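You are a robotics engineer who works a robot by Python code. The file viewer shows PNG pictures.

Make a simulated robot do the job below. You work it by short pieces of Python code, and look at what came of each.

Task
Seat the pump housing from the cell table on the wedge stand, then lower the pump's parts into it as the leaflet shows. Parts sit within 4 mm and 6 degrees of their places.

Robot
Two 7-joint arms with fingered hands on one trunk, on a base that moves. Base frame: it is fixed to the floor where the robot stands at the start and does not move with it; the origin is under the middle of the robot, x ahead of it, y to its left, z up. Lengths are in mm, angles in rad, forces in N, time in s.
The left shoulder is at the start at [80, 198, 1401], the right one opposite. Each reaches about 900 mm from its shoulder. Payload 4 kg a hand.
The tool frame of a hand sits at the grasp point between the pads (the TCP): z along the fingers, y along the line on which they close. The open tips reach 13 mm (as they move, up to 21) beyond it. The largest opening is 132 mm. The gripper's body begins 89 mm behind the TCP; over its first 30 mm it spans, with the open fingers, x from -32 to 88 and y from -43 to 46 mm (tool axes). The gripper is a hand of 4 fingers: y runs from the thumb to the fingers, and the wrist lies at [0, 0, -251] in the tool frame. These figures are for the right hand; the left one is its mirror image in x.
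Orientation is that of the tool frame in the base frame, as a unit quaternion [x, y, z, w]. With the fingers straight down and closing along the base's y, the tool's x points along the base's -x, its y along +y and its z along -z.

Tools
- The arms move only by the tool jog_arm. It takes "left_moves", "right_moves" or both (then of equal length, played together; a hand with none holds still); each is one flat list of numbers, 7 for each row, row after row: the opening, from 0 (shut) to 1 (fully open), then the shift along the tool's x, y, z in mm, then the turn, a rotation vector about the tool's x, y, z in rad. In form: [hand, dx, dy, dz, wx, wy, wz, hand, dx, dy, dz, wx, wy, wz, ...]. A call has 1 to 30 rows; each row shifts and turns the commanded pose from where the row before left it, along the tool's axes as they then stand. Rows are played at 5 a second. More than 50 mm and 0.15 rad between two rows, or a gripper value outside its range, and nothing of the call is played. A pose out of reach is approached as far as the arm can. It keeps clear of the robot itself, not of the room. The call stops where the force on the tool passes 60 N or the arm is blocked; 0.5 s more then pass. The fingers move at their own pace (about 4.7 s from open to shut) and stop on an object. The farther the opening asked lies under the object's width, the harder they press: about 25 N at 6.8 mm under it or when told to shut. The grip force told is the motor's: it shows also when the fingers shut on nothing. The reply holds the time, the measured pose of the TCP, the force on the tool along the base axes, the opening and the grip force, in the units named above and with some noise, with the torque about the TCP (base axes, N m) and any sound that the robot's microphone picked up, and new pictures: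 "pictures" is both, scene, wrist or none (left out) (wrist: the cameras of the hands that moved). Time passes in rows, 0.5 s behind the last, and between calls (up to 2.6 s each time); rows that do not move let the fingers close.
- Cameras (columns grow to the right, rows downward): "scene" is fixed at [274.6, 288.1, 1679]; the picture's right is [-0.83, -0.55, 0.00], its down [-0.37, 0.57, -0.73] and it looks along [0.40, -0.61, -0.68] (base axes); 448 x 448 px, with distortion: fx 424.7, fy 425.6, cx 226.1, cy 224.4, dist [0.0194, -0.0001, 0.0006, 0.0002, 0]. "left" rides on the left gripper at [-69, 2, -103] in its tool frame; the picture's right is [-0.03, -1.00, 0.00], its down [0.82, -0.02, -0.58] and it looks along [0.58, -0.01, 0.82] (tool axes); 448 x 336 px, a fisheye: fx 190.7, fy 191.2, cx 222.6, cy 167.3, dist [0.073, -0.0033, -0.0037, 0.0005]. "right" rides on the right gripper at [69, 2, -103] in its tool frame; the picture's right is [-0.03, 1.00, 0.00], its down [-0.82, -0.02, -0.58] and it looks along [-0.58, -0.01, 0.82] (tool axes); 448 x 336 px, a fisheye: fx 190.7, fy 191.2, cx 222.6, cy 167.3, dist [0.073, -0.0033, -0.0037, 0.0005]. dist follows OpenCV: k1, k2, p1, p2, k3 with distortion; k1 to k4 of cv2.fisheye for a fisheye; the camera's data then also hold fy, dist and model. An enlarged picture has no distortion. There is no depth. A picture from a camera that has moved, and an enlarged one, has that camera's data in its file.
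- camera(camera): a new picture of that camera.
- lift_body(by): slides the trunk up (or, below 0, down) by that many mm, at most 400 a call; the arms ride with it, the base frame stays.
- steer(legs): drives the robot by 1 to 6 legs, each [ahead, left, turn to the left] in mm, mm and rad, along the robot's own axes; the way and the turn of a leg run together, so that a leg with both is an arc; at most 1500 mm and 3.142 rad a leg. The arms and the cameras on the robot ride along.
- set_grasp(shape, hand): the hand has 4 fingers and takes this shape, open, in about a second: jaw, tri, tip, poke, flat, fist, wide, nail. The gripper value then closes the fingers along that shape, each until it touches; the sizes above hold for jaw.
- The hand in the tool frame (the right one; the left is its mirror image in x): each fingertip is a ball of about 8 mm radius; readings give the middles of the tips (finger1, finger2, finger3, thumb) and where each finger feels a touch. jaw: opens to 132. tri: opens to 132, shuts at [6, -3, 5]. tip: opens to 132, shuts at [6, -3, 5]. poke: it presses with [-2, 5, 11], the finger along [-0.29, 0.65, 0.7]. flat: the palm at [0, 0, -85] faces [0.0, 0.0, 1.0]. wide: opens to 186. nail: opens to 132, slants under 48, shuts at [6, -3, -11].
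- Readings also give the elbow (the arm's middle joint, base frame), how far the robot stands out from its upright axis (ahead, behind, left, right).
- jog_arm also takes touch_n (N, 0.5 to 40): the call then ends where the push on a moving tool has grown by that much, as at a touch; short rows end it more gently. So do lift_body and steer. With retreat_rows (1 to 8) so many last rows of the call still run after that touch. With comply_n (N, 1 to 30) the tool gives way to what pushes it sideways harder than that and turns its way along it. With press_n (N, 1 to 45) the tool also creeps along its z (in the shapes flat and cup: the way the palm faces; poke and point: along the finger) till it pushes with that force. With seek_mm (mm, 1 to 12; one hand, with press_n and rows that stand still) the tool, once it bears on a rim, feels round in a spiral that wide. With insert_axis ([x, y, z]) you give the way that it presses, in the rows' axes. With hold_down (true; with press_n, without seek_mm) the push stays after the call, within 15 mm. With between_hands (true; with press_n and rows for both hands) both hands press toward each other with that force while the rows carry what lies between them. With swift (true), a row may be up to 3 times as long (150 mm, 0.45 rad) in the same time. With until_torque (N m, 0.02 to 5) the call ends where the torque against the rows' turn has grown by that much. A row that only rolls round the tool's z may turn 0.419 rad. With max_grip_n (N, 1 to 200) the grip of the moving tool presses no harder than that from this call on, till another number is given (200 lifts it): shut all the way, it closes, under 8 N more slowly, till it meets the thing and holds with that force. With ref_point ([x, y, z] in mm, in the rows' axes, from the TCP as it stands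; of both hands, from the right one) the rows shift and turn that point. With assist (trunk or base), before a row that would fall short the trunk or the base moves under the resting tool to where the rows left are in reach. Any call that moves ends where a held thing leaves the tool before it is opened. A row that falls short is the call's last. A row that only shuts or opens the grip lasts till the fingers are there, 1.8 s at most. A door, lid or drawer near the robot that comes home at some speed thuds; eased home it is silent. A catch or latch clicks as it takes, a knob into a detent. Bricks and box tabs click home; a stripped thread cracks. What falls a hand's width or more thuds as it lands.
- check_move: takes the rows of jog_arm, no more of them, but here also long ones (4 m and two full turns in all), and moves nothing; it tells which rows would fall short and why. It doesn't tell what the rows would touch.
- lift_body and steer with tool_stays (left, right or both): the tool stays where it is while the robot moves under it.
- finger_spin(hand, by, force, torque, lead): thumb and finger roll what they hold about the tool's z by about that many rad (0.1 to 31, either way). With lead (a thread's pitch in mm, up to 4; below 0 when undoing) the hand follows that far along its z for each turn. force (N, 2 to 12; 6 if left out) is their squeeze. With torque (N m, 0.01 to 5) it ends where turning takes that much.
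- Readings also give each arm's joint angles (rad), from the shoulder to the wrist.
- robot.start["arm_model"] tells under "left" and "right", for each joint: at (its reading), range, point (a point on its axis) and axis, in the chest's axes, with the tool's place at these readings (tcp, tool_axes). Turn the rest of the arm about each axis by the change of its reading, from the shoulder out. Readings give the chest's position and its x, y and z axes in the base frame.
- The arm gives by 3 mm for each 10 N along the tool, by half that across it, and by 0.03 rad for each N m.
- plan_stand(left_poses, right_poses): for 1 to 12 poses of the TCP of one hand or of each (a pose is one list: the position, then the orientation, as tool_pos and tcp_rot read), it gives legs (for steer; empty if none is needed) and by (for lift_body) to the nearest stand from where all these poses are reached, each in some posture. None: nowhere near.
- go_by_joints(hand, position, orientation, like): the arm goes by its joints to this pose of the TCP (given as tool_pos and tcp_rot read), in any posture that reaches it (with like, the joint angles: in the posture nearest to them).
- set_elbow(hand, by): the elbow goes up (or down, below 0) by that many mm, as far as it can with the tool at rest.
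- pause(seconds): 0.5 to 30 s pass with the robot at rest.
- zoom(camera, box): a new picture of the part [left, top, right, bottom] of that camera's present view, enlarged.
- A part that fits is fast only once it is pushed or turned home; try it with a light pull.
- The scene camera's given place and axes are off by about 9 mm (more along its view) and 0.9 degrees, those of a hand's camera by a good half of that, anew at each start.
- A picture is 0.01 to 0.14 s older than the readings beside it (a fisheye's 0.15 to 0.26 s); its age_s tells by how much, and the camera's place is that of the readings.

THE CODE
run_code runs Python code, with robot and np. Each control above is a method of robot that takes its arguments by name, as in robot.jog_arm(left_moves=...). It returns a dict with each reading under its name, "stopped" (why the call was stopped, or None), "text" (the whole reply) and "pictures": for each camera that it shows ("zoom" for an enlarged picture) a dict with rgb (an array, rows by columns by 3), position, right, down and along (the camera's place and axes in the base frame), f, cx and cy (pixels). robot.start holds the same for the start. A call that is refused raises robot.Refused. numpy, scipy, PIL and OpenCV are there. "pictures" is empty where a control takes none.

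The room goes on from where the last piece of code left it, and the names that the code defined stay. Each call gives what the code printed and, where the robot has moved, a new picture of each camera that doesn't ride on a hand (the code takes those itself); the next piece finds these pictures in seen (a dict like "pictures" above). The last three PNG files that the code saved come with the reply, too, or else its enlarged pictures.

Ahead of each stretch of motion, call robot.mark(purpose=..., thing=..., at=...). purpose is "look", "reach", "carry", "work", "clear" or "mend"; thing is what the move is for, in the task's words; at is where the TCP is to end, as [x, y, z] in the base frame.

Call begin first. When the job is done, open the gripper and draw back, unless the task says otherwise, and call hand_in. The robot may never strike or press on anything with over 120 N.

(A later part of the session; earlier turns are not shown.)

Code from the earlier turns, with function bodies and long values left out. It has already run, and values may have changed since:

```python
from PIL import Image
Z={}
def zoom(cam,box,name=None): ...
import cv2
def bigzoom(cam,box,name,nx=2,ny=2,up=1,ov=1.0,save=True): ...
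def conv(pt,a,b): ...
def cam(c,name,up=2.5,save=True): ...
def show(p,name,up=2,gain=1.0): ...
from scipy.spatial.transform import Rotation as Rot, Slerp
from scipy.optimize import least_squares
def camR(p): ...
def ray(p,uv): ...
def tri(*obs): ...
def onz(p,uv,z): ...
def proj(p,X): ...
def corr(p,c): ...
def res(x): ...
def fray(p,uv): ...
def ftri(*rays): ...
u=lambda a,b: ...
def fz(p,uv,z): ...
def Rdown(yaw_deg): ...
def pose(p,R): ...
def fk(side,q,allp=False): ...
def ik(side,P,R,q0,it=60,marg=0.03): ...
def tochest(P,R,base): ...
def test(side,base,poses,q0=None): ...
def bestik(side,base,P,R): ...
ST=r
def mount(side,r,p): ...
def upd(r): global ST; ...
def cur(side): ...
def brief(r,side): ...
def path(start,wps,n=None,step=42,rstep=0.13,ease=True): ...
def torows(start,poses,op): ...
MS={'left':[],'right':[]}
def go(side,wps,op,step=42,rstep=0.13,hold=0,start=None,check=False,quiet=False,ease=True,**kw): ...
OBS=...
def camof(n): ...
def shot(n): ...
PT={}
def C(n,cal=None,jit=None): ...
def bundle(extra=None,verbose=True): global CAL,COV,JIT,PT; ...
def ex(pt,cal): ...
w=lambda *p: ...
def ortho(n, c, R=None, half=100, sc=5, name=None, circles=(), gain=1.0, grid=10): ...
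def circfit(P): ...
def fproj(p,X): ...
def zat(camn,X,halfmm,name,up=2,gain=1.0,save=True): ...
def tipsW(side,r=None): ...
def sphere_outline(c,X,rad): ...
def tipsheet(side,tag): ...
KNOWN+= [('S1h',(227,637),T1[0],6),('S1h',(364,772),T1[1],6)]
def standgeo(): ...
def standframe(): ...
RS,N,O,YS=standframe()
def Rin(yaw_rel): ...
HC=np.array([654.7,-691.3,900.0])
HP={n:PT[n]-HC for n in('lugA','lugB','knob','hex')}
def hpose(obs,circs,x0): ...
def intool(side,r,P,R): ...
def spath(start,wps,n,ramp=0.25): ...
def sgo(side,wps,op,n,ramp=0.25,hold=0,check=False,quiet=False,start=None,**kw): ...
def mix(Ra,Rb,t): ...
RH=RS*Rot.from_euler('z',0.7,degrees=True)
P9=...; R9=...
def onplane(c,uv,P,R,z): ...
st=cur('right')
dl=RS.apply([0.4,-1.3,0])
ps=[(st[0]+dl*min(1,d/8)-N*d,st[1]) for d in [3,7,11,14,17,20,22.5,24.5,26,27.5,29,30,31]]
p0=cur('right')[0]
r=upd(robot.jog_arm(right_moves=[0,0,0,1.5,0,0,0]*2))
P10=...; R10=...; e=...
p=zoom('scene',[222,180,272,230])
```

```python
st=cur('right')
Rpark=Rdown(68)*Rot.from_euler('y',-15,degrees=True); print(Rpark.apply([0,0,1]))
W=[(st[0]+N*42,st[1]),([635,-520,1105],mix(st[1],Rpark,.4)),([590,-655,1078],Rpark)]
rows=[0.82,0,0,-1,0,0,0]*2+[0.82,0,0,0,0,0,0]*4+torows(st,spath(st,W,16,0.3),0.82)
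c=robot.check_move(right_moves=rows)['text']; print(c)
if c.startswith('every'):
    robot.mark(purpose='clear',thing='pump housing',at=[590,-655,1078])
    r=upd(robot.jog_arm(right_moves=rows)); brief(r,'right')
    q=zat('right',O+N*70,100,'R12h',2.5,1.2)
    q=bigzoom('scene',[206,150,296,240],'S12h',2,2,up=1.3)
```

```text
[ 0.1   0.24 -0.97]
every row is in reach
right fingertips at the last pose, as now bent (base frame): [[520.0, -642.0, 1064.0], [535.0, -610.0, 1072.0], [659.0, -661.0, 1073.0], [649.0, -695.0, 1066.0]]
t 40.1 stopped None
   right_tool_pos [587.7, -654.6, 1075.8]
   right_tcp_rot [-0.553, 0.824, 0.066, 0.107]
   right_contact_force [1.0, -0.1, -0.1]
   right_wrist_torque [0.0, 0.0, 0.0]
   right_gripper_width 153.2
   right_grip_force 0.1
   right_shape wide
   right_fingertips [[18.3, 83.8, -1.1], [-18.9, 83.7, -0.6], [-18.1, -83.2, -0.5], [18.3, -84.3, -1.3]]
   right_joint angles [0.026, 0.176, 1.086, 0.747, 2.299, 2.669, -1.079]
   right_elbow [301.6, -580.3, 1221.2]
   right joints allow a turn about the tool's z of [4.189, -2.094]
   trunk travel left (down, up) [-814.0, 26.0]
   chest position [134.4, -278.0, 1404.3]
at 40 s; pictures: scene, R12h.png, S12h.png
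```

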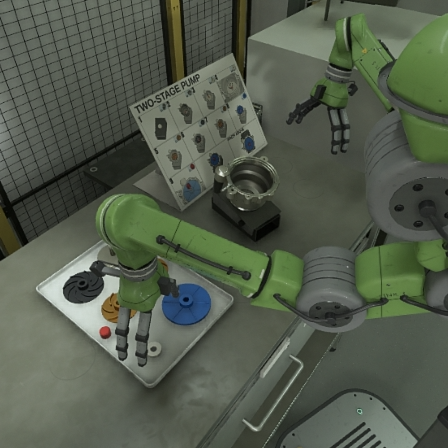

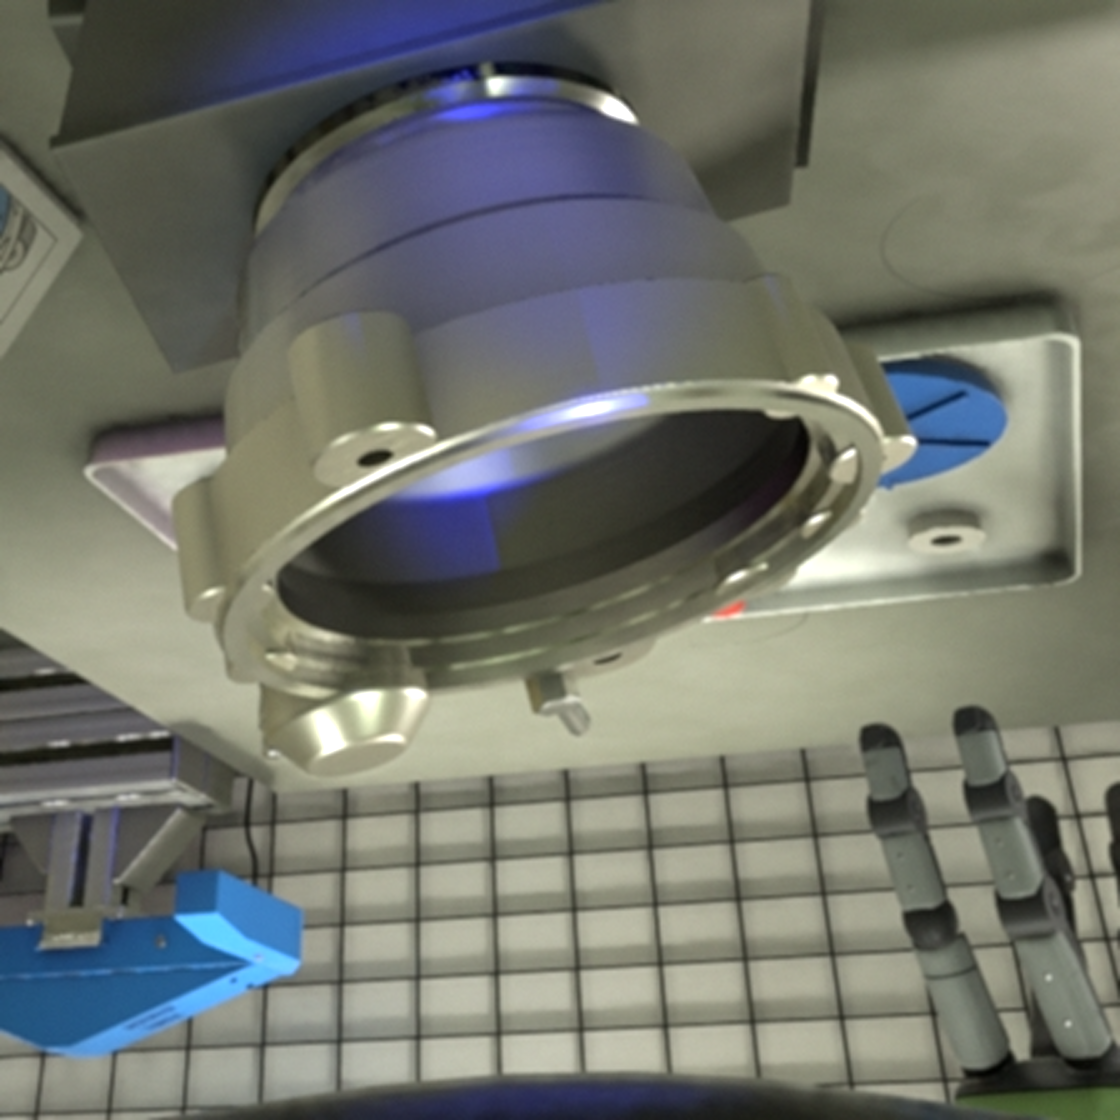

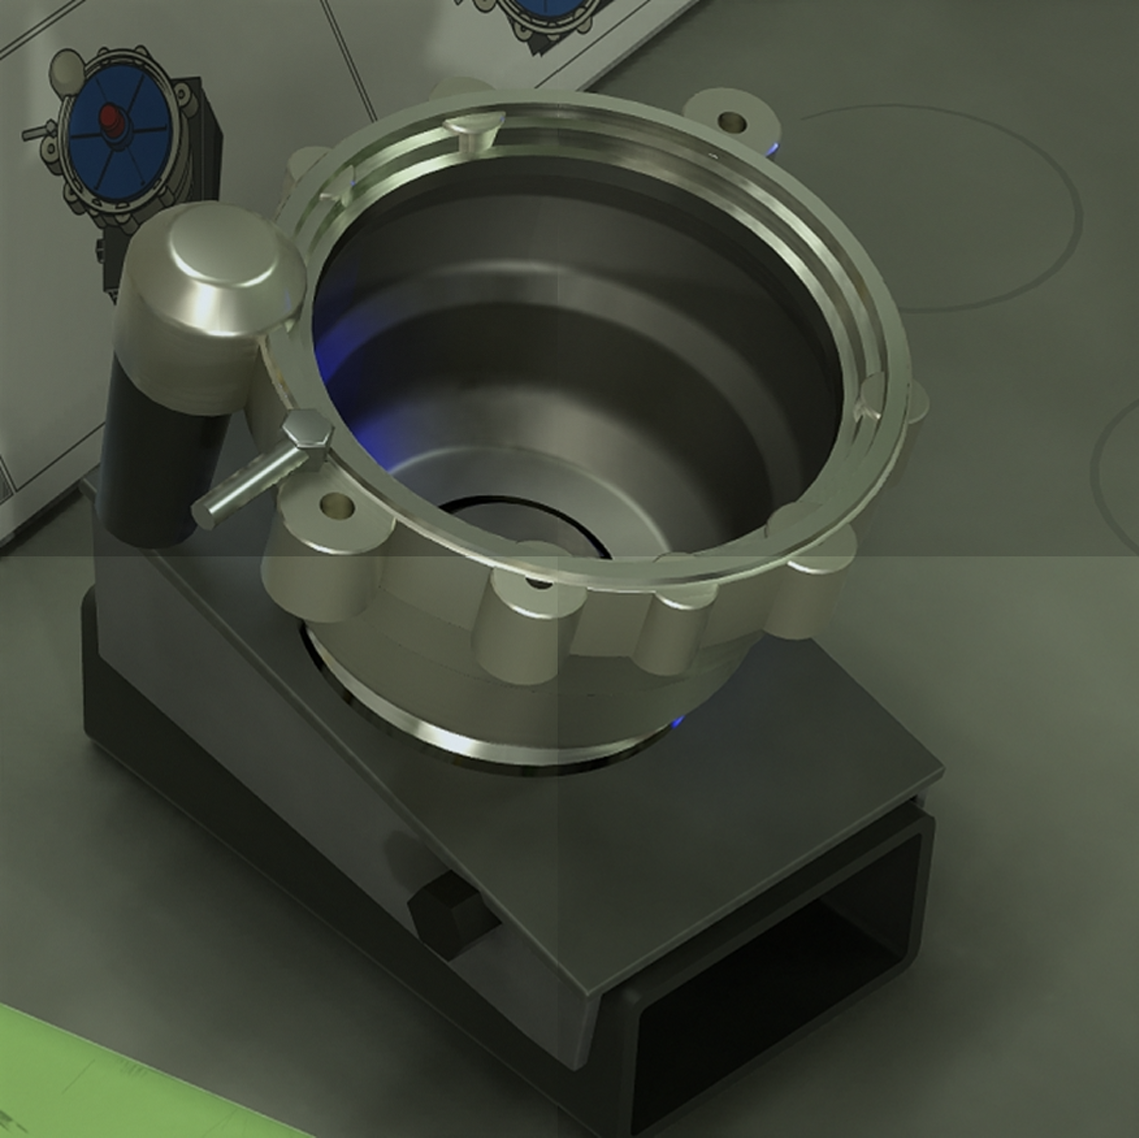

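```python
OBS['lugA2']=[('S12h',(732,123)),('R12h',(375,458))]
OBS['lugB2']=[('S12h',(337,506)),('R12h',(608,659))]
OBS['knob2']=[('S12h',(224,242)),('R12h',(358,755))]
OBS['BR'].append(('R12h',(50,153))); OBS['BL'].append(('R12h',(175,373))); OBS['FL'].append(('R12h',(789,202))); OBS['washer'].append(('R12h',(946,540)))
OBS['impB'].append(('R9t',(887,536))); OBS['diff']=[('tray',(242,639)),('R9t',(422,590))]; OBS['stop']=[('tray',(452,141)),('R9t',(54,771))]
OBS['boss'].append(('R9h',(590.5,394)))
bundle(ex); standgeo(); RS,N,O,YS=standframe()
for n_ in('lugA','lugB','knob'): print(n_,RS.inv().apply(PT[n_+'2']-O),HP[n_])
d=RS.inv().apply(PT['lugA2']-PT['lugB2']); print('yaw',np.degrees(np.arctan2(d[1],d[0])))
# inner rings: (r,z) from R4h, where the housing's pose is known
def ring(img,P,R,uvs):
    c=C(img); s=least_squares(lambda x:[np.linalg.norm(onplane(c,uv,P,R,x[1])[:2])-x[0] for uv in uvs],[40,40]); return s.x,np.abs(s.fun).max().round(2)
P4,R4,e=hpose([('lugA','R4h',(169,293)),('lugB','R4h',(773,882)),('knob','R4h',(480,950)),('hex','R4h',(710,927))],[((6,24.7),'R4h',[(490,440),(591,345),(692,440),(591,542)])],HC)
for nm,uvs in [('hole',[(490,440),(591,345),(692,440),(591,542)]),('floor',[(440,440),(591,290),(742,440),(591,585)]),('cone top',[(591,634),(387,440),(795,440)]),('step in',[(591,694),(355,470),(831,480)]),('step out',[(591,728),(320,470),(867,480)]),('seat in',[(258,530),(596,243),(934,530),(590,832)]),('seat out',[(240,510),(596,213),(955,530)]),('ring2',[(205,500),(596,180),(993,530)])]:
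    print(nm,ring('R4h',P4,R4,uvs))
def colz(img,uv,xy):
    o,d=ray(C(img),uv); t=((np.array(xy[:2])-o[:2])@d[:2])/(d[:2]@d[:2]); return (o+d*t)
print('shoulder',colz('R9t',(64,712),PT['stop']),colz('tray',(461,170),PT['stop']),'disc top',colz('tray',(516,383),PT['stop']))
```

```text
cost 32.20101993619938
scene [ 8.84  2.19 -7.57] [-1.04  0.59  0.44] sd [3.4  2.69 2.18] [0.14 0.17 0.12]
right [-4.02  3.94  0.77] [0.14 0.58 0.14] sd [0.77 0.79 0.82] [0.13 0.12 0.11]
left [-2.56  0.91  3.24] [-0.07  0.01 -0.01] sd [1.05 1.   0.84] [0.31 0.24 0.18]
L2 [0.   0.15 0.01] [-0.01  0.01 -0.01]
L3 [-0.11 -0.1   0.07] [ 0.   -0.01  0.  ]
R0 [-1.53 -1.37  0.74] [ 0.1  -0.05  0.1 ]
R1 [ 0.03 -0.03 -0.03] [ 0.01  0.01 -0.02]
R12 [ 0.28  0.2  -0.54] [-0.03  0.08 -0.02]
R2 [-0.58 -1.62  0.51] [-0.02 -0.11  0.03]
R3 [ 0.07  0.68 -1.1 ] [ 0.01  0.08 -0.01]
R9 [0.22 0.43 0.7 ] [ 0.01 -0.03  0.  ]
FL [ 610.77 -375.03  949.46] sd [0.56 0.6  0.61] [0.5, 1.0, 1.6, 1.1, 1.7, 1.1]
FR [ 581.75 -473.08  949.38] sd [0.5  0.59 0.58] [0.9, 0.7, 3.9, 1.9]
BL [ 760.09 -418.51  985.63] sd [0.59 0.67 0.68] [3.1, 1.3, 1.8, 2.2, 1.3]
BR [ 731.68 -516.84  985.81] sd [0.51 0.57 0.6 ] [0.5, 0.1, 0.5, 1.4]
tBL [ 602.99 -383.92  904.6 ] sd [0.75 0.79 0.9 ] [1.1, 1.1]
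tTL [ 603.09 -383.83  940.83] sd [0.7  0.73 0.78] [0.1, 0.1]
tBR [ 580.68 -462.58  904.24] sd [0.79 1.01 1.03] [0.4, 0.3]
boss [ 670.71 -445.94  980.12] sd [0.51 0.61 0.62] [1.4, 0.8, 1.8, 2.7]
lugA [ 680.66 -757.6   985.71] sd [0.62 0.55 0.89] [0.3, 0.3, 0.2]
lugB [ 648.24 -619.24  986.55] sd [0.45 0.52 0.56] [0.2, 0.8, 0.2, 0.7]
knob [ 705.67 -637.92  996.98] sd [0.52 0.56 0.6 ] [0.9, 1.3, 0.3]
hex [ 661.95 -621.97  994.36] sd [0.48 0.56 0.57] [0.8, 0.5, 1.6]
impA [ 764.26 -164.66  922.49] sd [0.94 0.93 1.08] [1.3, 0.3, 1.0, 0.2]
impB [754.42 -48.19 922.42] sd [0.98 0.96 1.11] [0.8, 4.2, 0.7, 1.0]
cover [ 635.96 -132.36  923.06] sd [0.9  0.95 1.1 ] [0.4, 0.4]
cap [733.15  17.21 917.95] sd [1.18 1.12 1.44] [0.6, 0.9]
washer [624.74  -6.71 911.24] sd [0.96 0.93 1.23] [1.6, 0.2, 1.8]
rib1 [ 636.67 -181.76  913.38] sd [0.83 0.91 1.01] [0.8, 1.5, 0.3]
rib2 [ 679.68 -156.69  913.95] sd [0.88 0.94 1.05] [0.9, 0.3, 1.0]
rib3 [ 593.4  -157.47  913.95] sd [0.87 0.93 1.05] [0.6, 0.8]
rib4 [ 592.25 -108.26  913.87] sd [0.93 0.98 1.05] [0.5, 1.1]
lugA2 [ 661.7  -511.78 1058.42] sd [0.57 0.73 0.6 ] [0.3, 0.2]
lugB2 [ 668.8  -371.4  1050.98] sd [0.67 0.83 0.72] [0.3, 0.4]
knob2 [ 715.23 -404.15 1073.39] sd [0.71 0.88 0.75] [1.6, 1.6]
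diff [862.84 -44.22 919.39] sd [1.24 1.09 1.39] [0.5, 0.5]
stop [ 871.48 -151.02 1003.99] sd [1.09 0.95 1.18] [0.0, 0.0]
len 160.02306474953633 yaw -16.251595570861888 tilt 13.110342924493937 centre [ 671.07 -445.87  967.57]
lugA [ 27.29 -65.73  86.33] [ 26.19 -66.56  86.2 ]
lugB [-6.03 71.03 86.45] [-6.44 72.13 86.2 ]
knob [51.4  52.58 96.09] [51.13 53.4  96.87]
yaw -76.30816692860354
hole (array([24.88,  6.17]), np.float64(0.17))
floor (array([36.69,  8.44]), np.float64(0.19))
cone top (array([47.54, 16.24]), np.float64(0.2))
step in (array([48.93, 40.78]), np.float64(0.03))
step out (array([53.87, 47.77]), np.float64(0.06))
seat in (array([53.92, 80.43]), np.float64(0.24))
seat out (array([56.93, 80.86]), np.float64(0.25))
ring2 (array([60.51, 85.28]), np.float64(0.37))
shoulder [ 871.44 -150.99  993.62] [ 871.32 -151.24  993.45] disc top [ 871.71 -150.7   912.02]
at 40 s; pictures: none, as the robot has not moved
```

```python
robot.mark(purpose='reach',thing='shaft',at=[863,-167,977])
r=upd(robot.set_grasp(shape='tri',hand='left')); print(r['left_fingertips'],r['left_gripper_width'])
r=sgo('left',[([770,-115,1035],Rdown(55))],0.45,11,0.3)
p=cam('left','L13',2)
```

```text
[[-18.2, 73.4, 5.2], [18.1, 73.7, 5.2], [18.3, -74.1, 5.0], [-18.1, -74.4, 5.1]] 131.9
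t 43.7 stopped None
   left_tool_pos [771.9, -112.5, 1035.9]
   left_tcp_rot [-0.462, 0.887, 0.0, 0.002]
   left_contact_force [-0.2, 0.3, -0.6]
   left_wrist_torque [0.03, -0.01, 0.0]
   left_gripper_width 59.0
   left_grip_force 0.1
   left_shape tri
   left_fingertips [[-17.8, 36.4, 4.8], [17.8, 37.2, 5.1], [18.2, -36.3, 6.1], [-18.5, -37.7, 5.4]]
   left_joint angles [0.478, 0.11, 1.021, 0.855, 2.065, 2.613, -1.724]
   left_elbow [472.7, -127.4, 1198.8]
   left joints allow a turn about the tool's z of [1.571, -4.887]
   trunk travel left (down, up) [-814.0, 26.0]
   chest position [134.6, -278.5, 1403.8]
at 44 s; pictures: scene, L13.png
```

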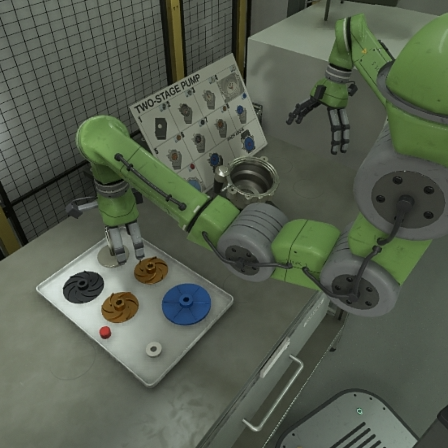

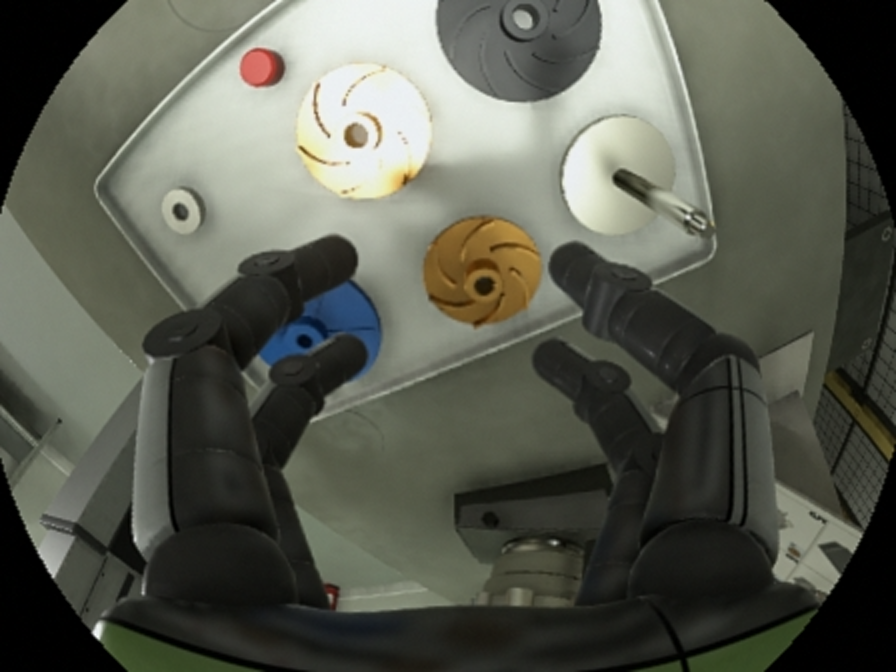

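```python
ST13=ST
q=zat('right',cur('left')[0]+[0,0,40],90,'R12l',2.5,1.2)
p=zoom('scene',[88,196,168,276]); q=show(p,'S13l',2.5,1.3)
ims=[]
for n_,h in [('impA',46),('impB',46),('diff',50),('cap',20),('washer',25),('stop',20)]:
    q=zat('left',PT[n_]-[0,0,6],h,'L13'+n_,1.2,1.0,False); im=q['rgb'].copy(); uv=proj(C('L13'+n_),PT[n_]); print(n_,uv,im.shape)
    cv2.drawMarker(im,tuple(int(round(x)) for x in uv),(0,255,0),cv2.MARKER_CROSS,8); ims.append(im)
Image.fromarray(np.vstack([np.hstack(ims[:3]),np.hstack(ims[3:])])).save('sheet.png')
```

```text
impA [281.49 284.08] (538, 538, 3)
impB [299.04 294.65] (538, 538, 3)
diff [275.88 155.66] (538, 538, 3)
cap [264.36 244.26] (538, 538, 3)
washer [254.69 276.83] (538, 538, 3)
stop [340.33 285.43] (538, 538, 3)
at 44 s; pictures: R12l.png, S13l.png, sheet.png
```

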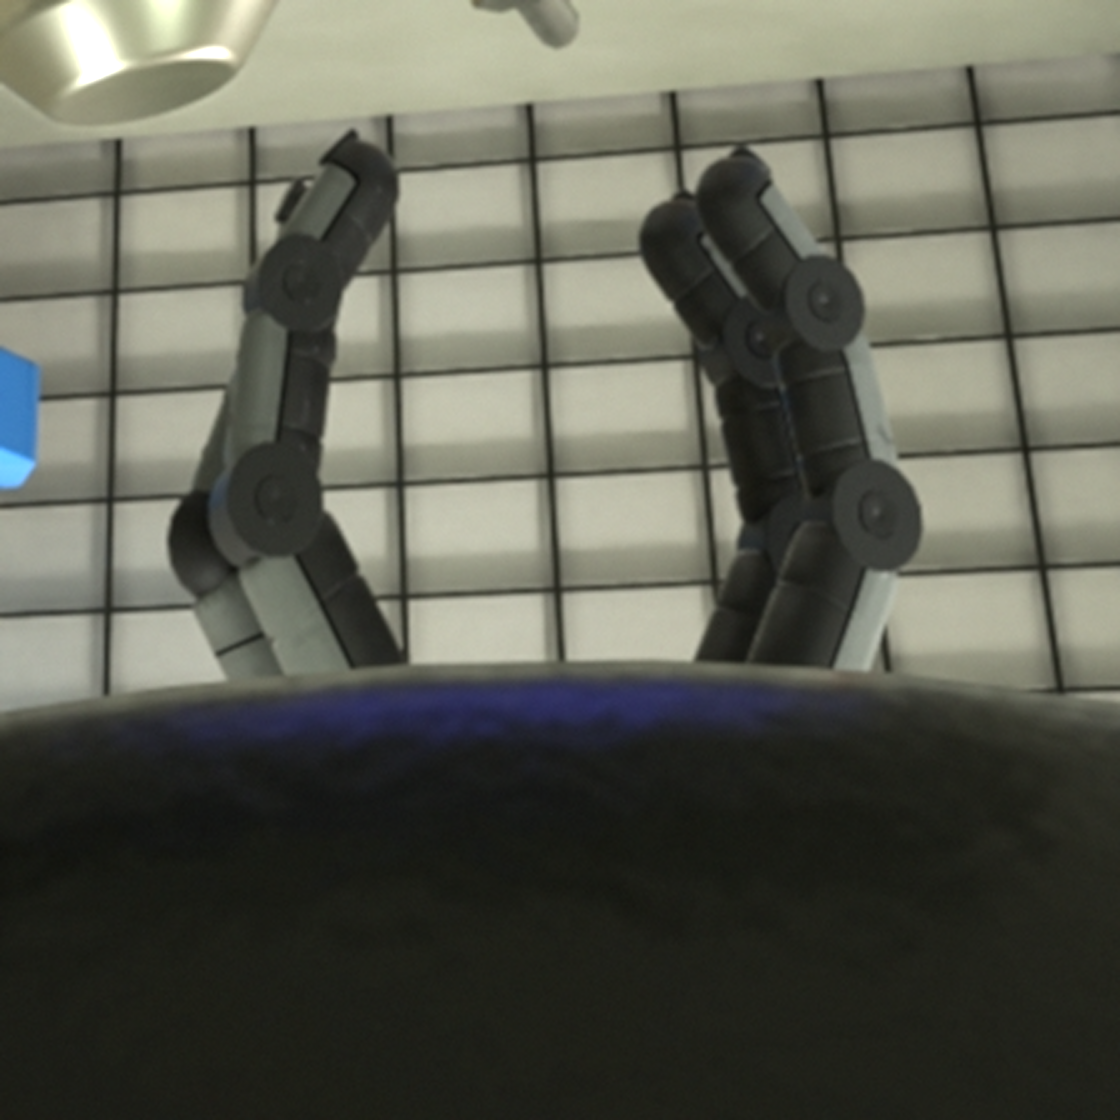

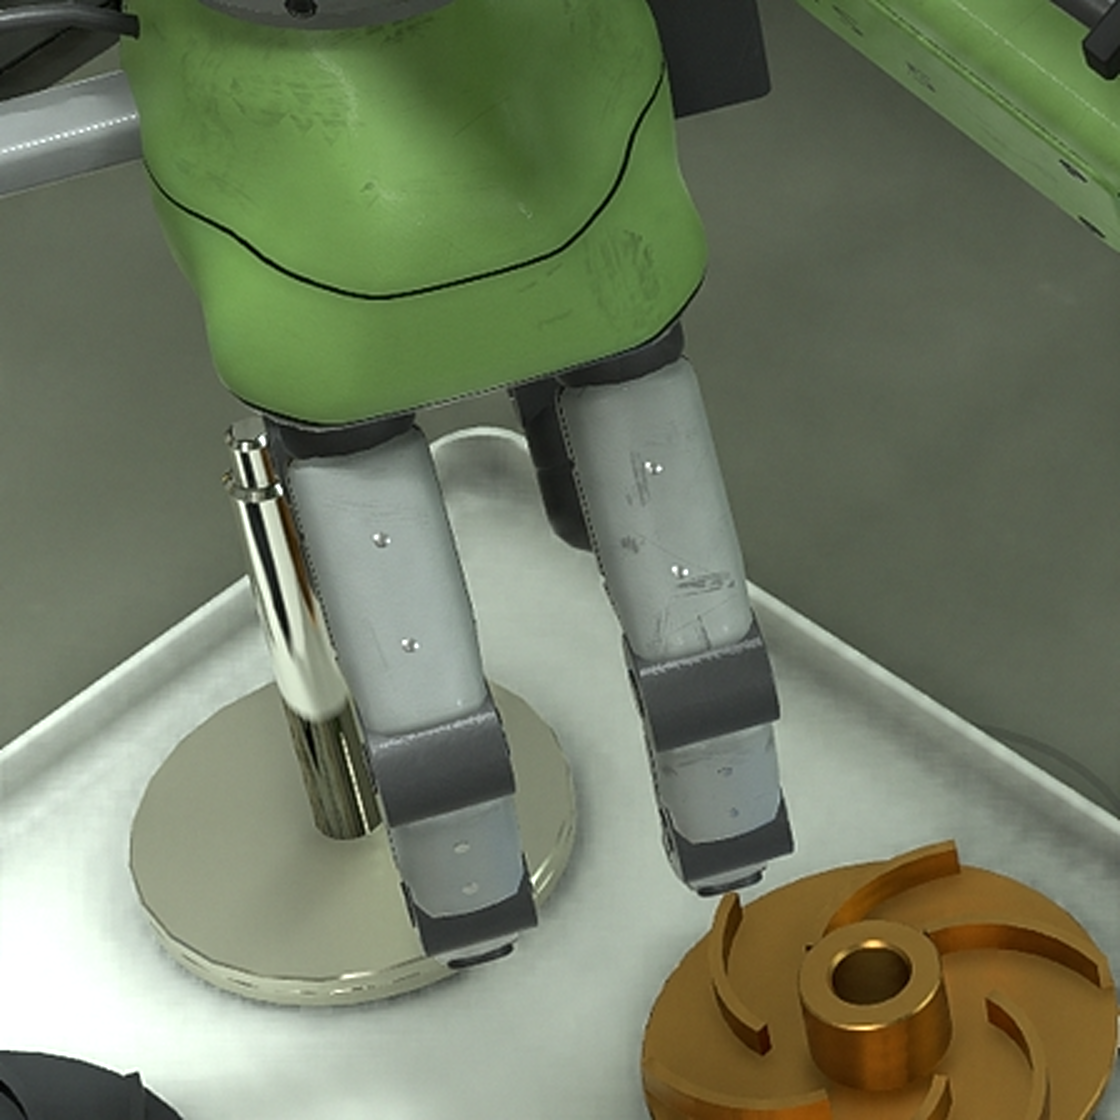

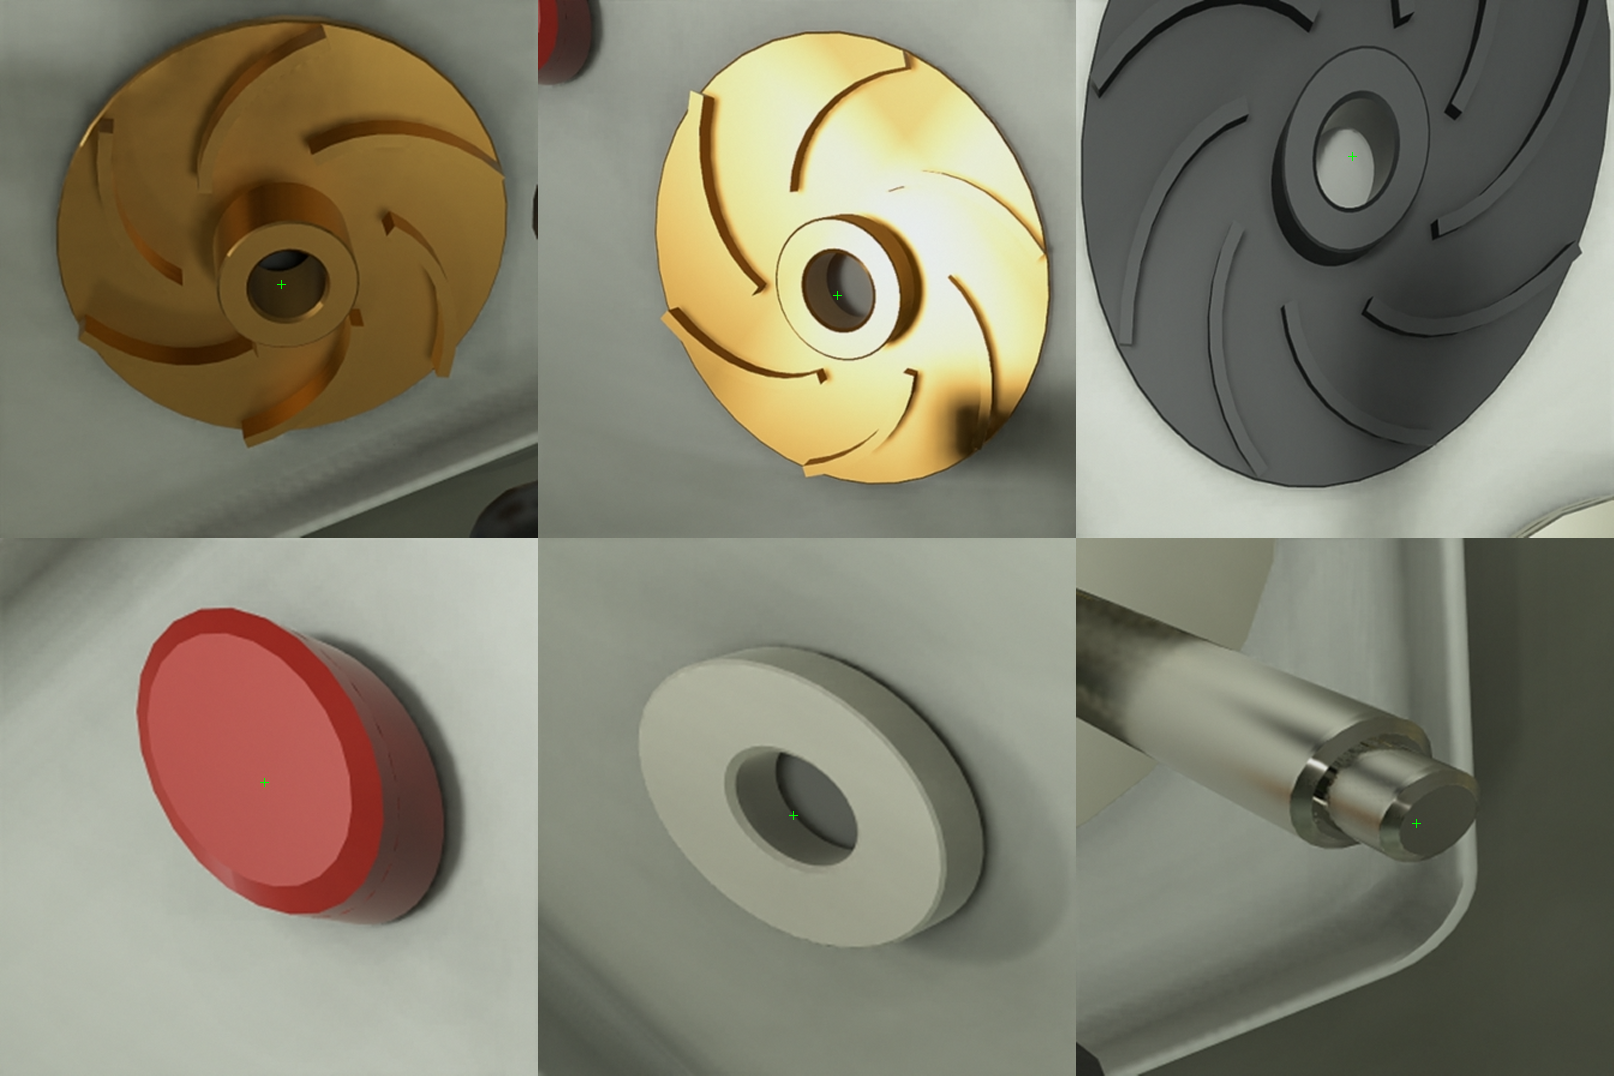

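```python
OBS['impA'].append(('L13impA',(288.5,287))); OBS['impB'].append(('L13impB',(839-538,290))); OBS['diff'].append(('L13diff',(1356.5-1076,151.5)))
OBS['cap'].append(('L13cap',(251,761-538))); OBS['washer'].append(('L13washer',(793-538,807-538))); OBS['stop'].append(('L13stop',(1437-1076,819-538)))
T13=tipsW('left',ST13); print(proj(C('R12l'),T13))
KNOWN+=[('R12l',(733,192),T13[1],5),('R12l',(362,180),T13[2],5)]
bundle(ex); standgeo(); RS,N,O,YS=standframe()
def cf(img,uvs,z,off=(0,0)): return circfit([onz(C(img),(u-off[0],v-off[1]),z) for u,v in uvs])
print('hubA',cf('L13impA',[(217,285),(288,222),(359,283),(288,348)],PT['impA'][2]))
print('hubB',cf('L13impB',[(776,282),(830,217),(901,296),(848,360)],PT['impB'][2],(538,0)))
print('holeA',cf('L13impA',[(251,287),(289,252),(326,286),(288,319)],PT['impA'][2]))
print('hubD',cf('L13diff',[(1284,165),(1366,46),(1430,135),(1346,253)],PT['diff'][2],(1076,0)))
print('washer',cf('L2w',[(232,470),(456,243),(679,470),(456,693)],PT['washer'][2]),cf('L2w',[(369,478),(456,389),(543,478),(456,567)],PT['washer'][2]-.7))
print('cap',cf('L13cap',[(137,712),(222,608),(383,808),(305,914)],PT['cap'][2]-2,(0,538)))
print('shaft tip',cf('L13stop',[(1378,822),(1440,768),(1479,805),(1418,862)],PT['stop'][2]-1,(1076,538)),cf('L13stop',[(1290,805),(1385,717),(1340,848),(1320,742)],992.6,(1076,538)))
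def ring2(img,uvs,xy,off=(0,0),z0=910):
    c=C(img); s=least_squares(lambda x:[np.linalg.norm(onz(c,(u-off[0],v-off[1]),x[1])[:2]-xy[:2])-x[0] for u,v in uvs],[30,z0]); return s.x,np.abs(s.fun).max().round(2)
print('impA disc top',ring2('L13impA',[(58,235),(280,22),(507,210),(200,421),(380,412)],PT['impA']))
print('impA hub base',ring2('L13impA',[(214,245),(282,181),(348,235)],PT['impA']))
print('diff disc top',ring2('L13diff',[(1082,170),(1300,486),(1610,50),(1150,400),(1500,385)],PT['diff'],(1076,0)))
print('washer base',ring2('L13washer',[(770,646),(985,845),(900,705),(960,912)],PT['washer'],(538,538)))
print('cap base',ring2('L13cap',[(443,830),(390,700),(410,912),(330,640)],PT['cap'],(0,538)))
ims=[ortho('L13impA',np.r_[PT['impA'][:2],913],half=46,sc=6,circles=(20,)),ortho('tray',np.r_[PT['impA'][:2],913],half=46,sc=6,circles=(20,)),ortho('L13diff',np.r_[PT['diff'][:2],911],half=46,sc=6,circles=(20,),gain=1.6),ortho('tray',np.r_[PT['diff'][:2],911],half=46,sc=6,circles=(20,),gain=2.5)]
Image.fromarray(np.vstack([np.hstack(ims[:2]),np.hstack(ims[2:])])).save('sheet.png')
```

```text
[[664.48 248.51]
 [723.59 207.32]
 [353.88 186.38]
 [305.86 232.63]]
cost 38.11985304227876
scene [ 6.94  0.74 -8.98] [-1.09  0.65  0.51] sd [3.14 2.56 1.84] [0.14 0.16 0.1 ]
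right [-4.09  3.65  0.74] [0.01 0.57 0.21] sd [0.76 0.78 0.8 ] [0.1  0.11 0.1 ]
left [-3.1   1.16  3.19] [0.15 0.11 0.01] sd [0.89 0.9  0.74] [0.25 0.19 0.14]
L13 [-0.14  0.15  0.31] [-0.01 -0.   -0.03]
L2 [-0.05 -0.16 -0.38] [0.02 0.01 0.02]
L3 [0.07 0.07 0.12] [-0.  0.  0.]
R0 [-0.86 -1.36  0.9 ] [ 0.09 -0.03  0.11]
R1 [ 0.12 -0.13 -0.13] [ 0.02  0.02 -0.03]
R12 [ 0.36  0.21 -0.47] [-0.02  0.04  0.01]
R2 [-0.79 -1.81  0.53] [-0.03 -0.08  0.02]
R3 [ 0.06  0.62 -1.09] [ 0.01  0.07 -0.01]
R9 [0.09 0.69 0.77] [ 0.   -0.03  0.  ]
FL [ 611.27 -374.63  949.95] sd [0.47 0.55 0.5 ] [0.6, 1.0, 2.1, 1.7, 1.4, 1.5]
FR [ 582.09 -472.84  949.77] sd [0.45 0.57 0.51] [0.6, 0.6, 3.5, 1.9]
BL [ 760.66 -418.33  986.15] sd [0.49 0.6  0.52] [3.2, 1.1, 2.5, 2.4, 1.5]
BR [ 732.04 -516.84  986.21] sd [0.45 0.53 0.49] [0.3, 0.1, 0.6, 1.2]
tBL [ 603.42 -383.45  905.08] sd [0.68 0.73 0.82] [1.0, 0.9]
tTL [ 603.55 -383.43  941.29] sd [0.64 0.68 0.7 ] [0.2, 0.2]
tBR [ 580.93 -462.1   904.67] sd [0.75 0.99 0.99] [0.3, 0.3]
boss [ 671.12 -445.7   980.56] sd [0.45 0.57 0.51] [1.3, 0.6, 1.9, 2.8]
lugA [ 680.53 -757.63  985.94] sd [0.61 0.53 0.9 ] [0.3, 0.4, 0.2]
lugB [ 648.42 -619.31  986.76] sd [0.45 0.51 0.54] [0.1, 0.8, 0.2, 0.7]
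knob [ 705.83 -638.06  997.18] sd [0.51 0.54 0.58] [0.7, 1.3, 0.4]
hex [ 662.12 -622.06  994.57] sd [0.48 0.55 0.56] [0.8, 0.5, 1.7]
impA [ 765.16 -164.26  923.59] sd [0.68 0.74 0.77] [0.4, 0.4, 2.0, 1.7, 2.0]
impB [755.29 -47.43 923.54] sd [0.68 0.76 0.79] [0.8, 2.9, 0.9, 1.0, 0.5]
cover [ 636.65 -131.46  924.16] sd [0.69 0.82 0.83] [0.4, 0.5]
cap [733.79  18.61 919.77] sd [0.73 0.84 1.02] [1.7, 2.0, 0.6]
washer [625.96  -6.13 911.65] sd [0.73 0.76 0.98] [1.1, 0.3, 3.8, 0.8]
rib1 [ 637.34 -180.94  914.35] sd [0.64 0.8  0.77] [0.7, 1.5, 0.2]
rib2 [ 680.4  -155.88  915.  ] sd [0.67 0.81 0.77] [1.0, 0.4, 1.1]
rib3 [ 594.04 -156.56  914.98] sd [0.68 0.82 0.8 ] [0.5, 0.6]
rib4 [ 592.94 -107.27  914.93] sd [0.71 0.85 0.79] [0.5, 1.2]
lugA2 [ 662.1  -511.84 1058.75] sd [0.53 0.71 0.54] [0.1, 0.1]
lugB2 [ 669.45 -371.21 1051.54] sd [0.57 0.78 0.57] [0.5, 0.6]
knob2 [ 715.88 -404.11 1073.91] sd [0.6  0.81 0.59] [1.4, 1.4]
diff [863.33 -43.73 920.72] sd [0.84 0.84 1.03] [1.6, 0.4, 0.8]
stop [ 872.23 -150.54 1005.  ] sd [0.75 0.75 0.82] [0.3, 0.1, 0.1]
len 160.13209636178283 yaw -16.32923221696092 tilt 13.110599252265812 centre [ 671.51 -445.66  968.02]
hubA (array([ 765.14, -164.53]), np.float64(11.970854447292192), np.float64(0.024759871622735165))
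hubB (array([755.23, -47.57]), np.float64(11.900740966449742), np.float64(0.0468008228958315))
holeA (array([ 765.31, -164.46]), np.float64(6.342241997423377), np.float64(0.004639553180645384))
hubD (array([863.09, -44.  ]), np.float64(11.896999520299605), np.float64(0.07594552612099087))
washer (array([626.04,  -6.08]), np.float64(15.947624147166993), np.float64(0.0012810814380521261)) (array([625.76,  -6.21]), np.float64(6.29108713798901), np.float64(0.0546818240855426))
cap (array([733.59,  18.53]), np.float64(10.962193537399502), np.float64(0.0028335177842363905))
shaft tip (array([ 872.1 , -150.51]), np.float64(4.156930500708953), np.float64(0.026723893067962808)) (array([ 872.88, -151.61]), np.float64(6.082125189245577), np.float64(0.1827456131179082))
impA disc top (array([ 39.79, 909.16]), np.float64(0.82))
impA hub base (array([ 11.97, 907.9 ]), np.float64(0.32))
diff disc top (array([ 45.42, 907.32]), np.float64(0.26))
washer base (array([ 16.5 , 905.63]), np.float64(0.57))
cap base (array([ 11.12, 905.01]), np.float64(0.72))
at 44 s; pictures: sheet.png
```

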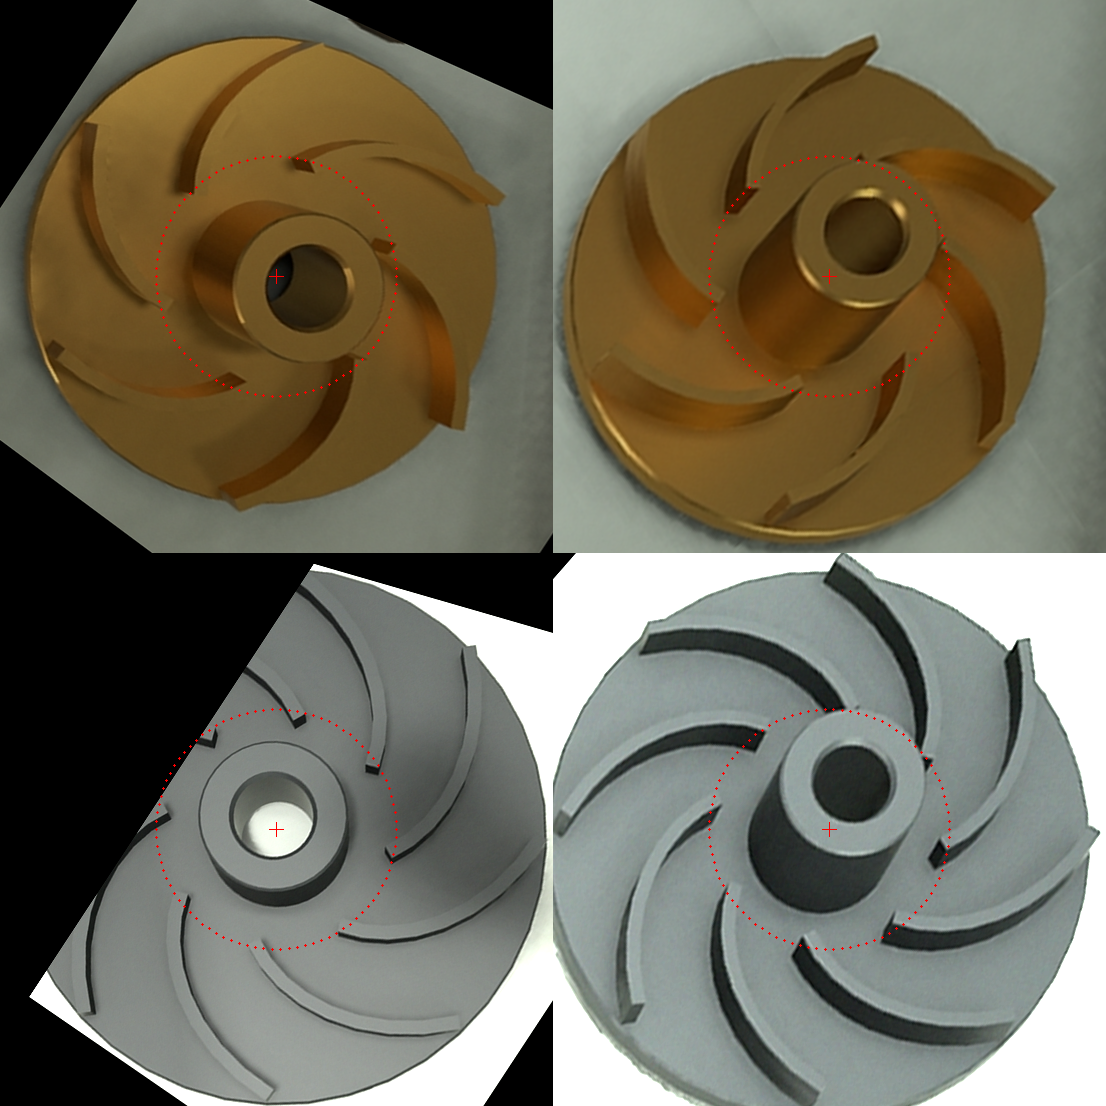

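```python
ROD=np.array([872.2,-150.6,984.0]); GP=np.array([18.0,0,5.0])
Rg=Rdown(55); Pg=ROD-Rg.apply(GP)
robot.mark(purpose='reach',thing='shaft',at=list(map(float,Pg)))
r=sgo('left',[(Pg+[-8,3,42],Rg),(Pg+[0,0,25],Rg),(Pg,Rg)],[0.45,0.3,0.22],12,0.3)
print(Pg)
q=zat('left',ROD,40,'L14r',2,1.3)
p=zoom('scene',[80,205,140,265]); q=show(p,'S14r',2,1.3)
q=zat('right',ROD+[0,0,15],55,'R12r',2,1.3)
```

```text
t 47.3 stopped None
   left_tool_pos [880.8, -136.6, 988.8]
   left_tcp_rot [-0.463, 0.886, 0.001, -0.001]
   left_contact_force [0.0, 0.3, 0.2]
   left_wrist_torque [0.04, -0.02, -0.01]
   left_gripper_width 29.3
   left_grip_force 0.1
   left_shape tri
   left_fingertips [[-17.9, 21.7, 5.7], [18.2, 22.4, 5.4], [17.3, -22.5, 5.5], [-17.8, -23.2, 4.7]]
   left_joint angles [0.433, 0.763, 0.326, 0.614, 2.421, 2.105, -1.323]
   left_elbow [565.9, -135.6, 1237.1]
   left joints allow a turn about the tool's z of [1.745, -4.363]
   trunk travel left (down, up) [-814.0, 26.0]
   chest position [136.0, -278.6, 1405.0]
[ 882.52 -135.86  989.  ]
at 47 s; pictures: scene, L14r.png, S14r.png, R12r.png
```

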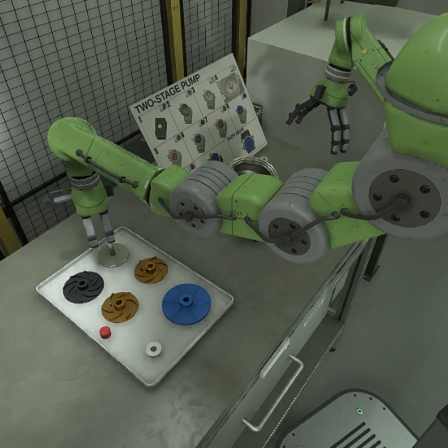

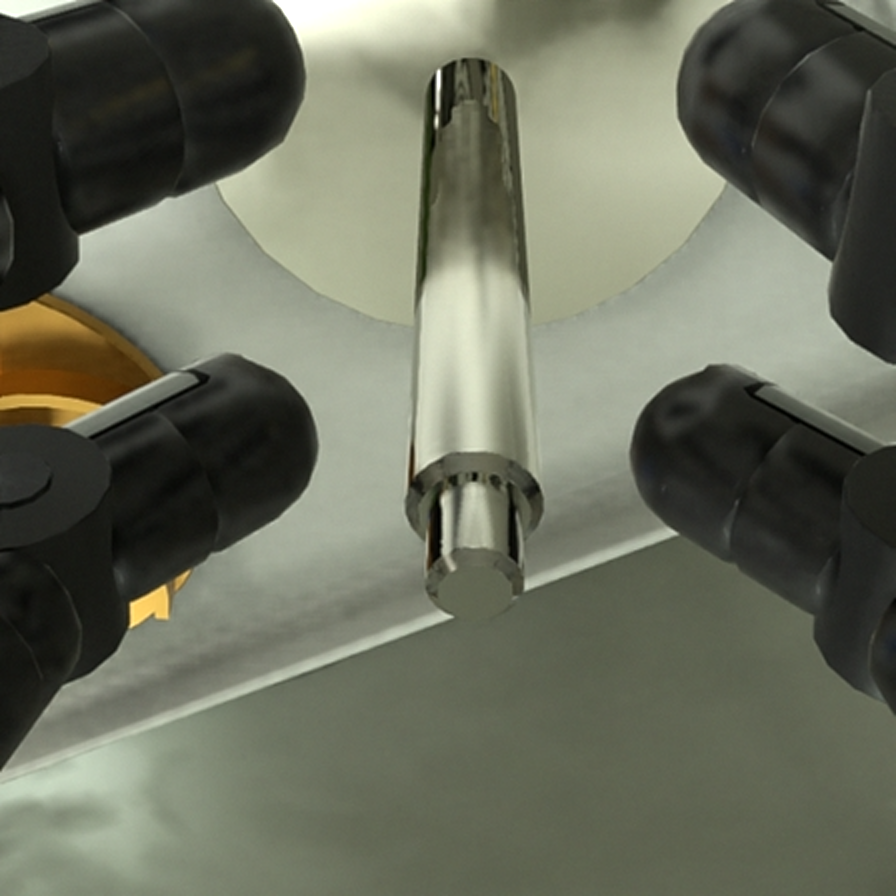

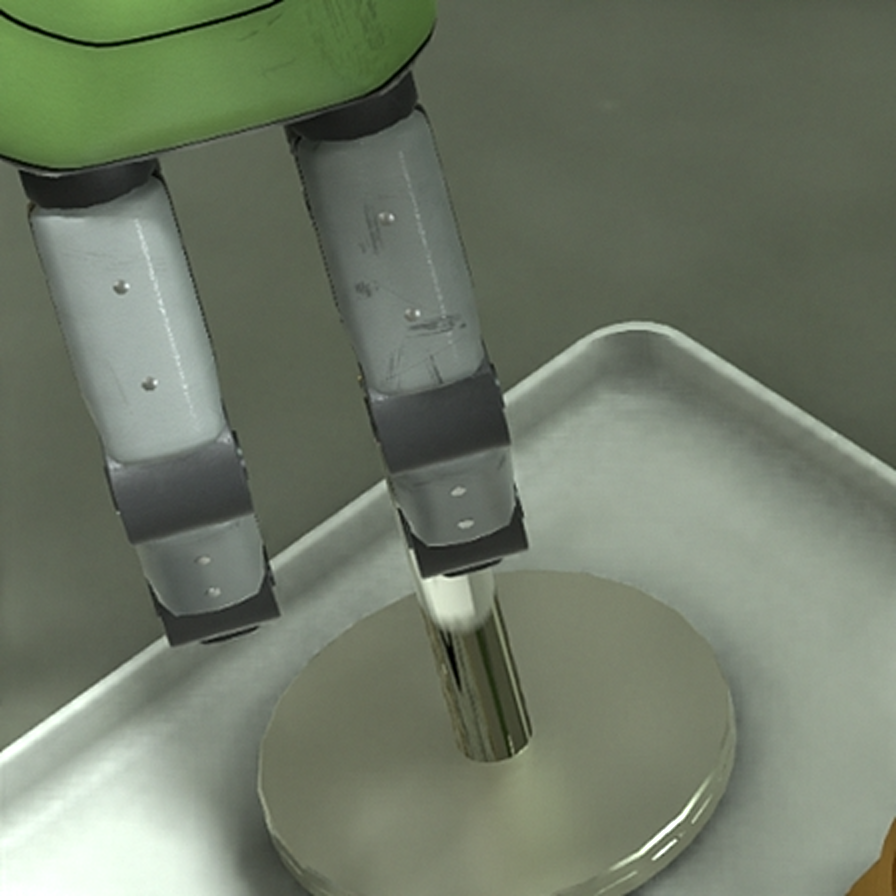

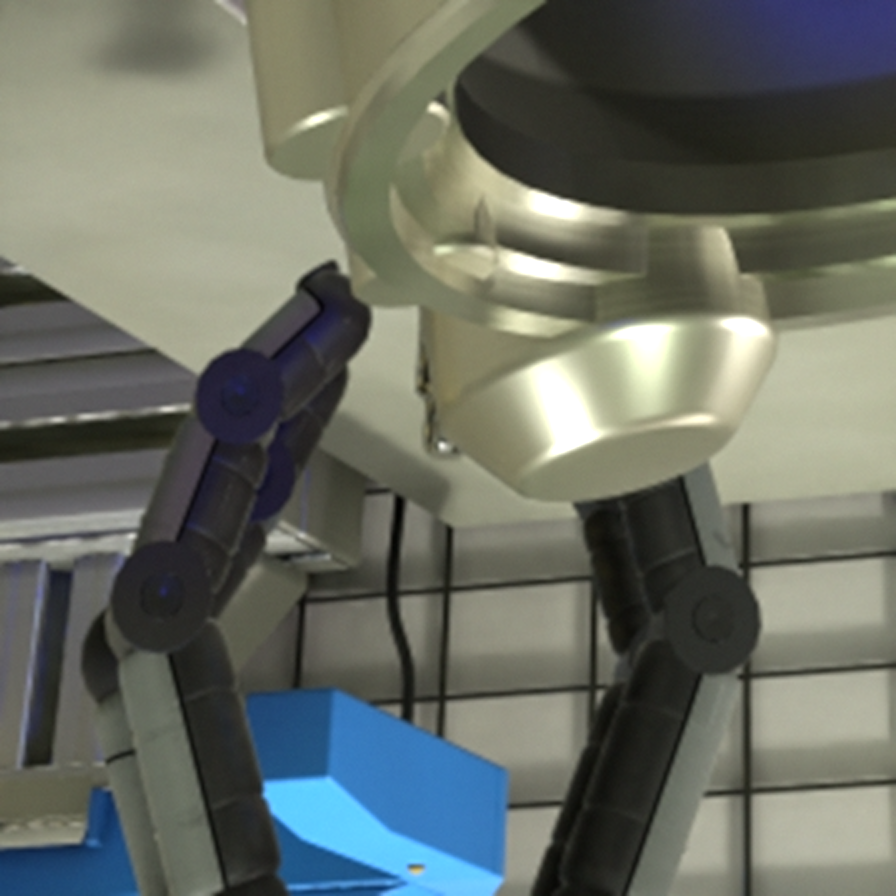

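```python
ST14=ST
def tf(X,r=None,side='left'):
    r=r or ST; return Rot.from_quat(r[side+'_tcp_rot']).inv().apply(np.array(X)-r[side+'_tool_pos'])
c=C('L14r'); print('rod top',tf(onz(c,(475,592),1005)),'base',tf(onz(c,(471.5,98),912.5)))
print('tips proj',proj(c,tipsW('left')))
P_,R_=cur('left')
for uv in [(232,441),(716,449),(207,75),(779,90)]: print(onplane(c,uv,P_,R_,5.3))
print('disc',circfit([onz(c,uv,912) for uv in [(217,188),(300,282),(400,324),(560,322),(650,275),(724,190)]]))
def ony(c,uv,P,R,y):
    o,d=ray(c,uv); o=R.inv().apply(o-P); d=R.inv().apply(d); return o+d*(y-o[1])/d[1]
cs_=C('S14r')
print('scene: nail',ony(cs_,(469,573),P_,R_,27),'k3',ony(cs_,(475.5,563),P_,R_,45),'k2',ony(cs_,(447,458),P_,R_,62),'other k3',ony(cs_,(225,631),P_,R_,45),'rod',ony(cs_,(457,590),P_,R_,0),ony(cs_,(494,738),P_,R_,0))
print(mount('left',ST,Z['L14r'])[0],np.mean([m[0] for m in MS['left']],0))
```

```text
rod top [ 16.18  -0.24 -16.19] base [15.99 -1.02 76.31]
tips proj [[207.34  76.8 ]
 [227.38 439.93]
 [710.66 440.75]
 [777.49  96.26]]
[18.24 21.96  5.3 ]
[ 18.11 -23.07   5.3 ]
[-18.23  21.65   5.3 ]
[-18.06 -23.39   5.3 ]
disc (array([ 872.06, -150.75]), np.float64(37.40097727774763), np.float64(0.1682347099849671))
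scene: nail [18.14 27.   12.12] k3 [19.01 45.   -7.07] k2 [ 18.57  62.   -45.36] other k3 [-18.01  45.    -7.44] rod [16.28  0.   41.36] [15.77  0.   76.12]
[ -68.73    0.64 -102.96] [ -68.84    1.64 -103.65]
at 47 s; pictures: none, as the robot has not moved
```

```python
robot.mark(purpose='reach',thing='shaft',at=list(map(float,Pg)))
r=upd(robot.jog_arm(left_moves=[0.22,-2.1,0.2,0,0,0,0]+[0,0,0,0,0,0,0]*2,max_grip_n=20)); brief(r,'left')
q=zat('left',ROD,40,'L15r',2,1.3); ST15=ST
p=zoom('scene',[80,205,140,265]); q=show(p,'S15r',2,1.3)
```

```text
t 49.3 stopped None
   left_tool_pos [881.5, -134.9, 987.2]
   left_tcp_rot [-0.463, 0.886, 0.001, -0.001]
   left_contact_force [-0.7, 0.4, 0.0]
   left_mean force [-0.28, 0.08, -0.18]
   left_wrist_torque [0.01, 0.0, 0.0]
   left_gripper_width 2.5
   left_grip_force 3.3
   left_shape tri
   left_fingertips [[-17.9, 5.5, 4.6], [18.4, 11.2, 5.5], [18.3, -11.2, 4.9], [-17.9, -5.9, 3.6]]
   left_touch [None, [17.1, 4.9, 5.9], [18.1, -5.7, 5.6], None]
   left_joint angles [0.435, 0.777, 0.316, 0.606, 2.424, 2.098, -1.321]
   left_elbow [572.2, -133.5, 1240.7]
   left joints allow a turn about the tool's z of [1.745, -4.363]
   trunk travel left (down, up) [-814.0, 26.0]
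   chest position [135.9, -278.6, 1405.0]
at 49 s; pictures: scene, L15r.png, S15r.png
```

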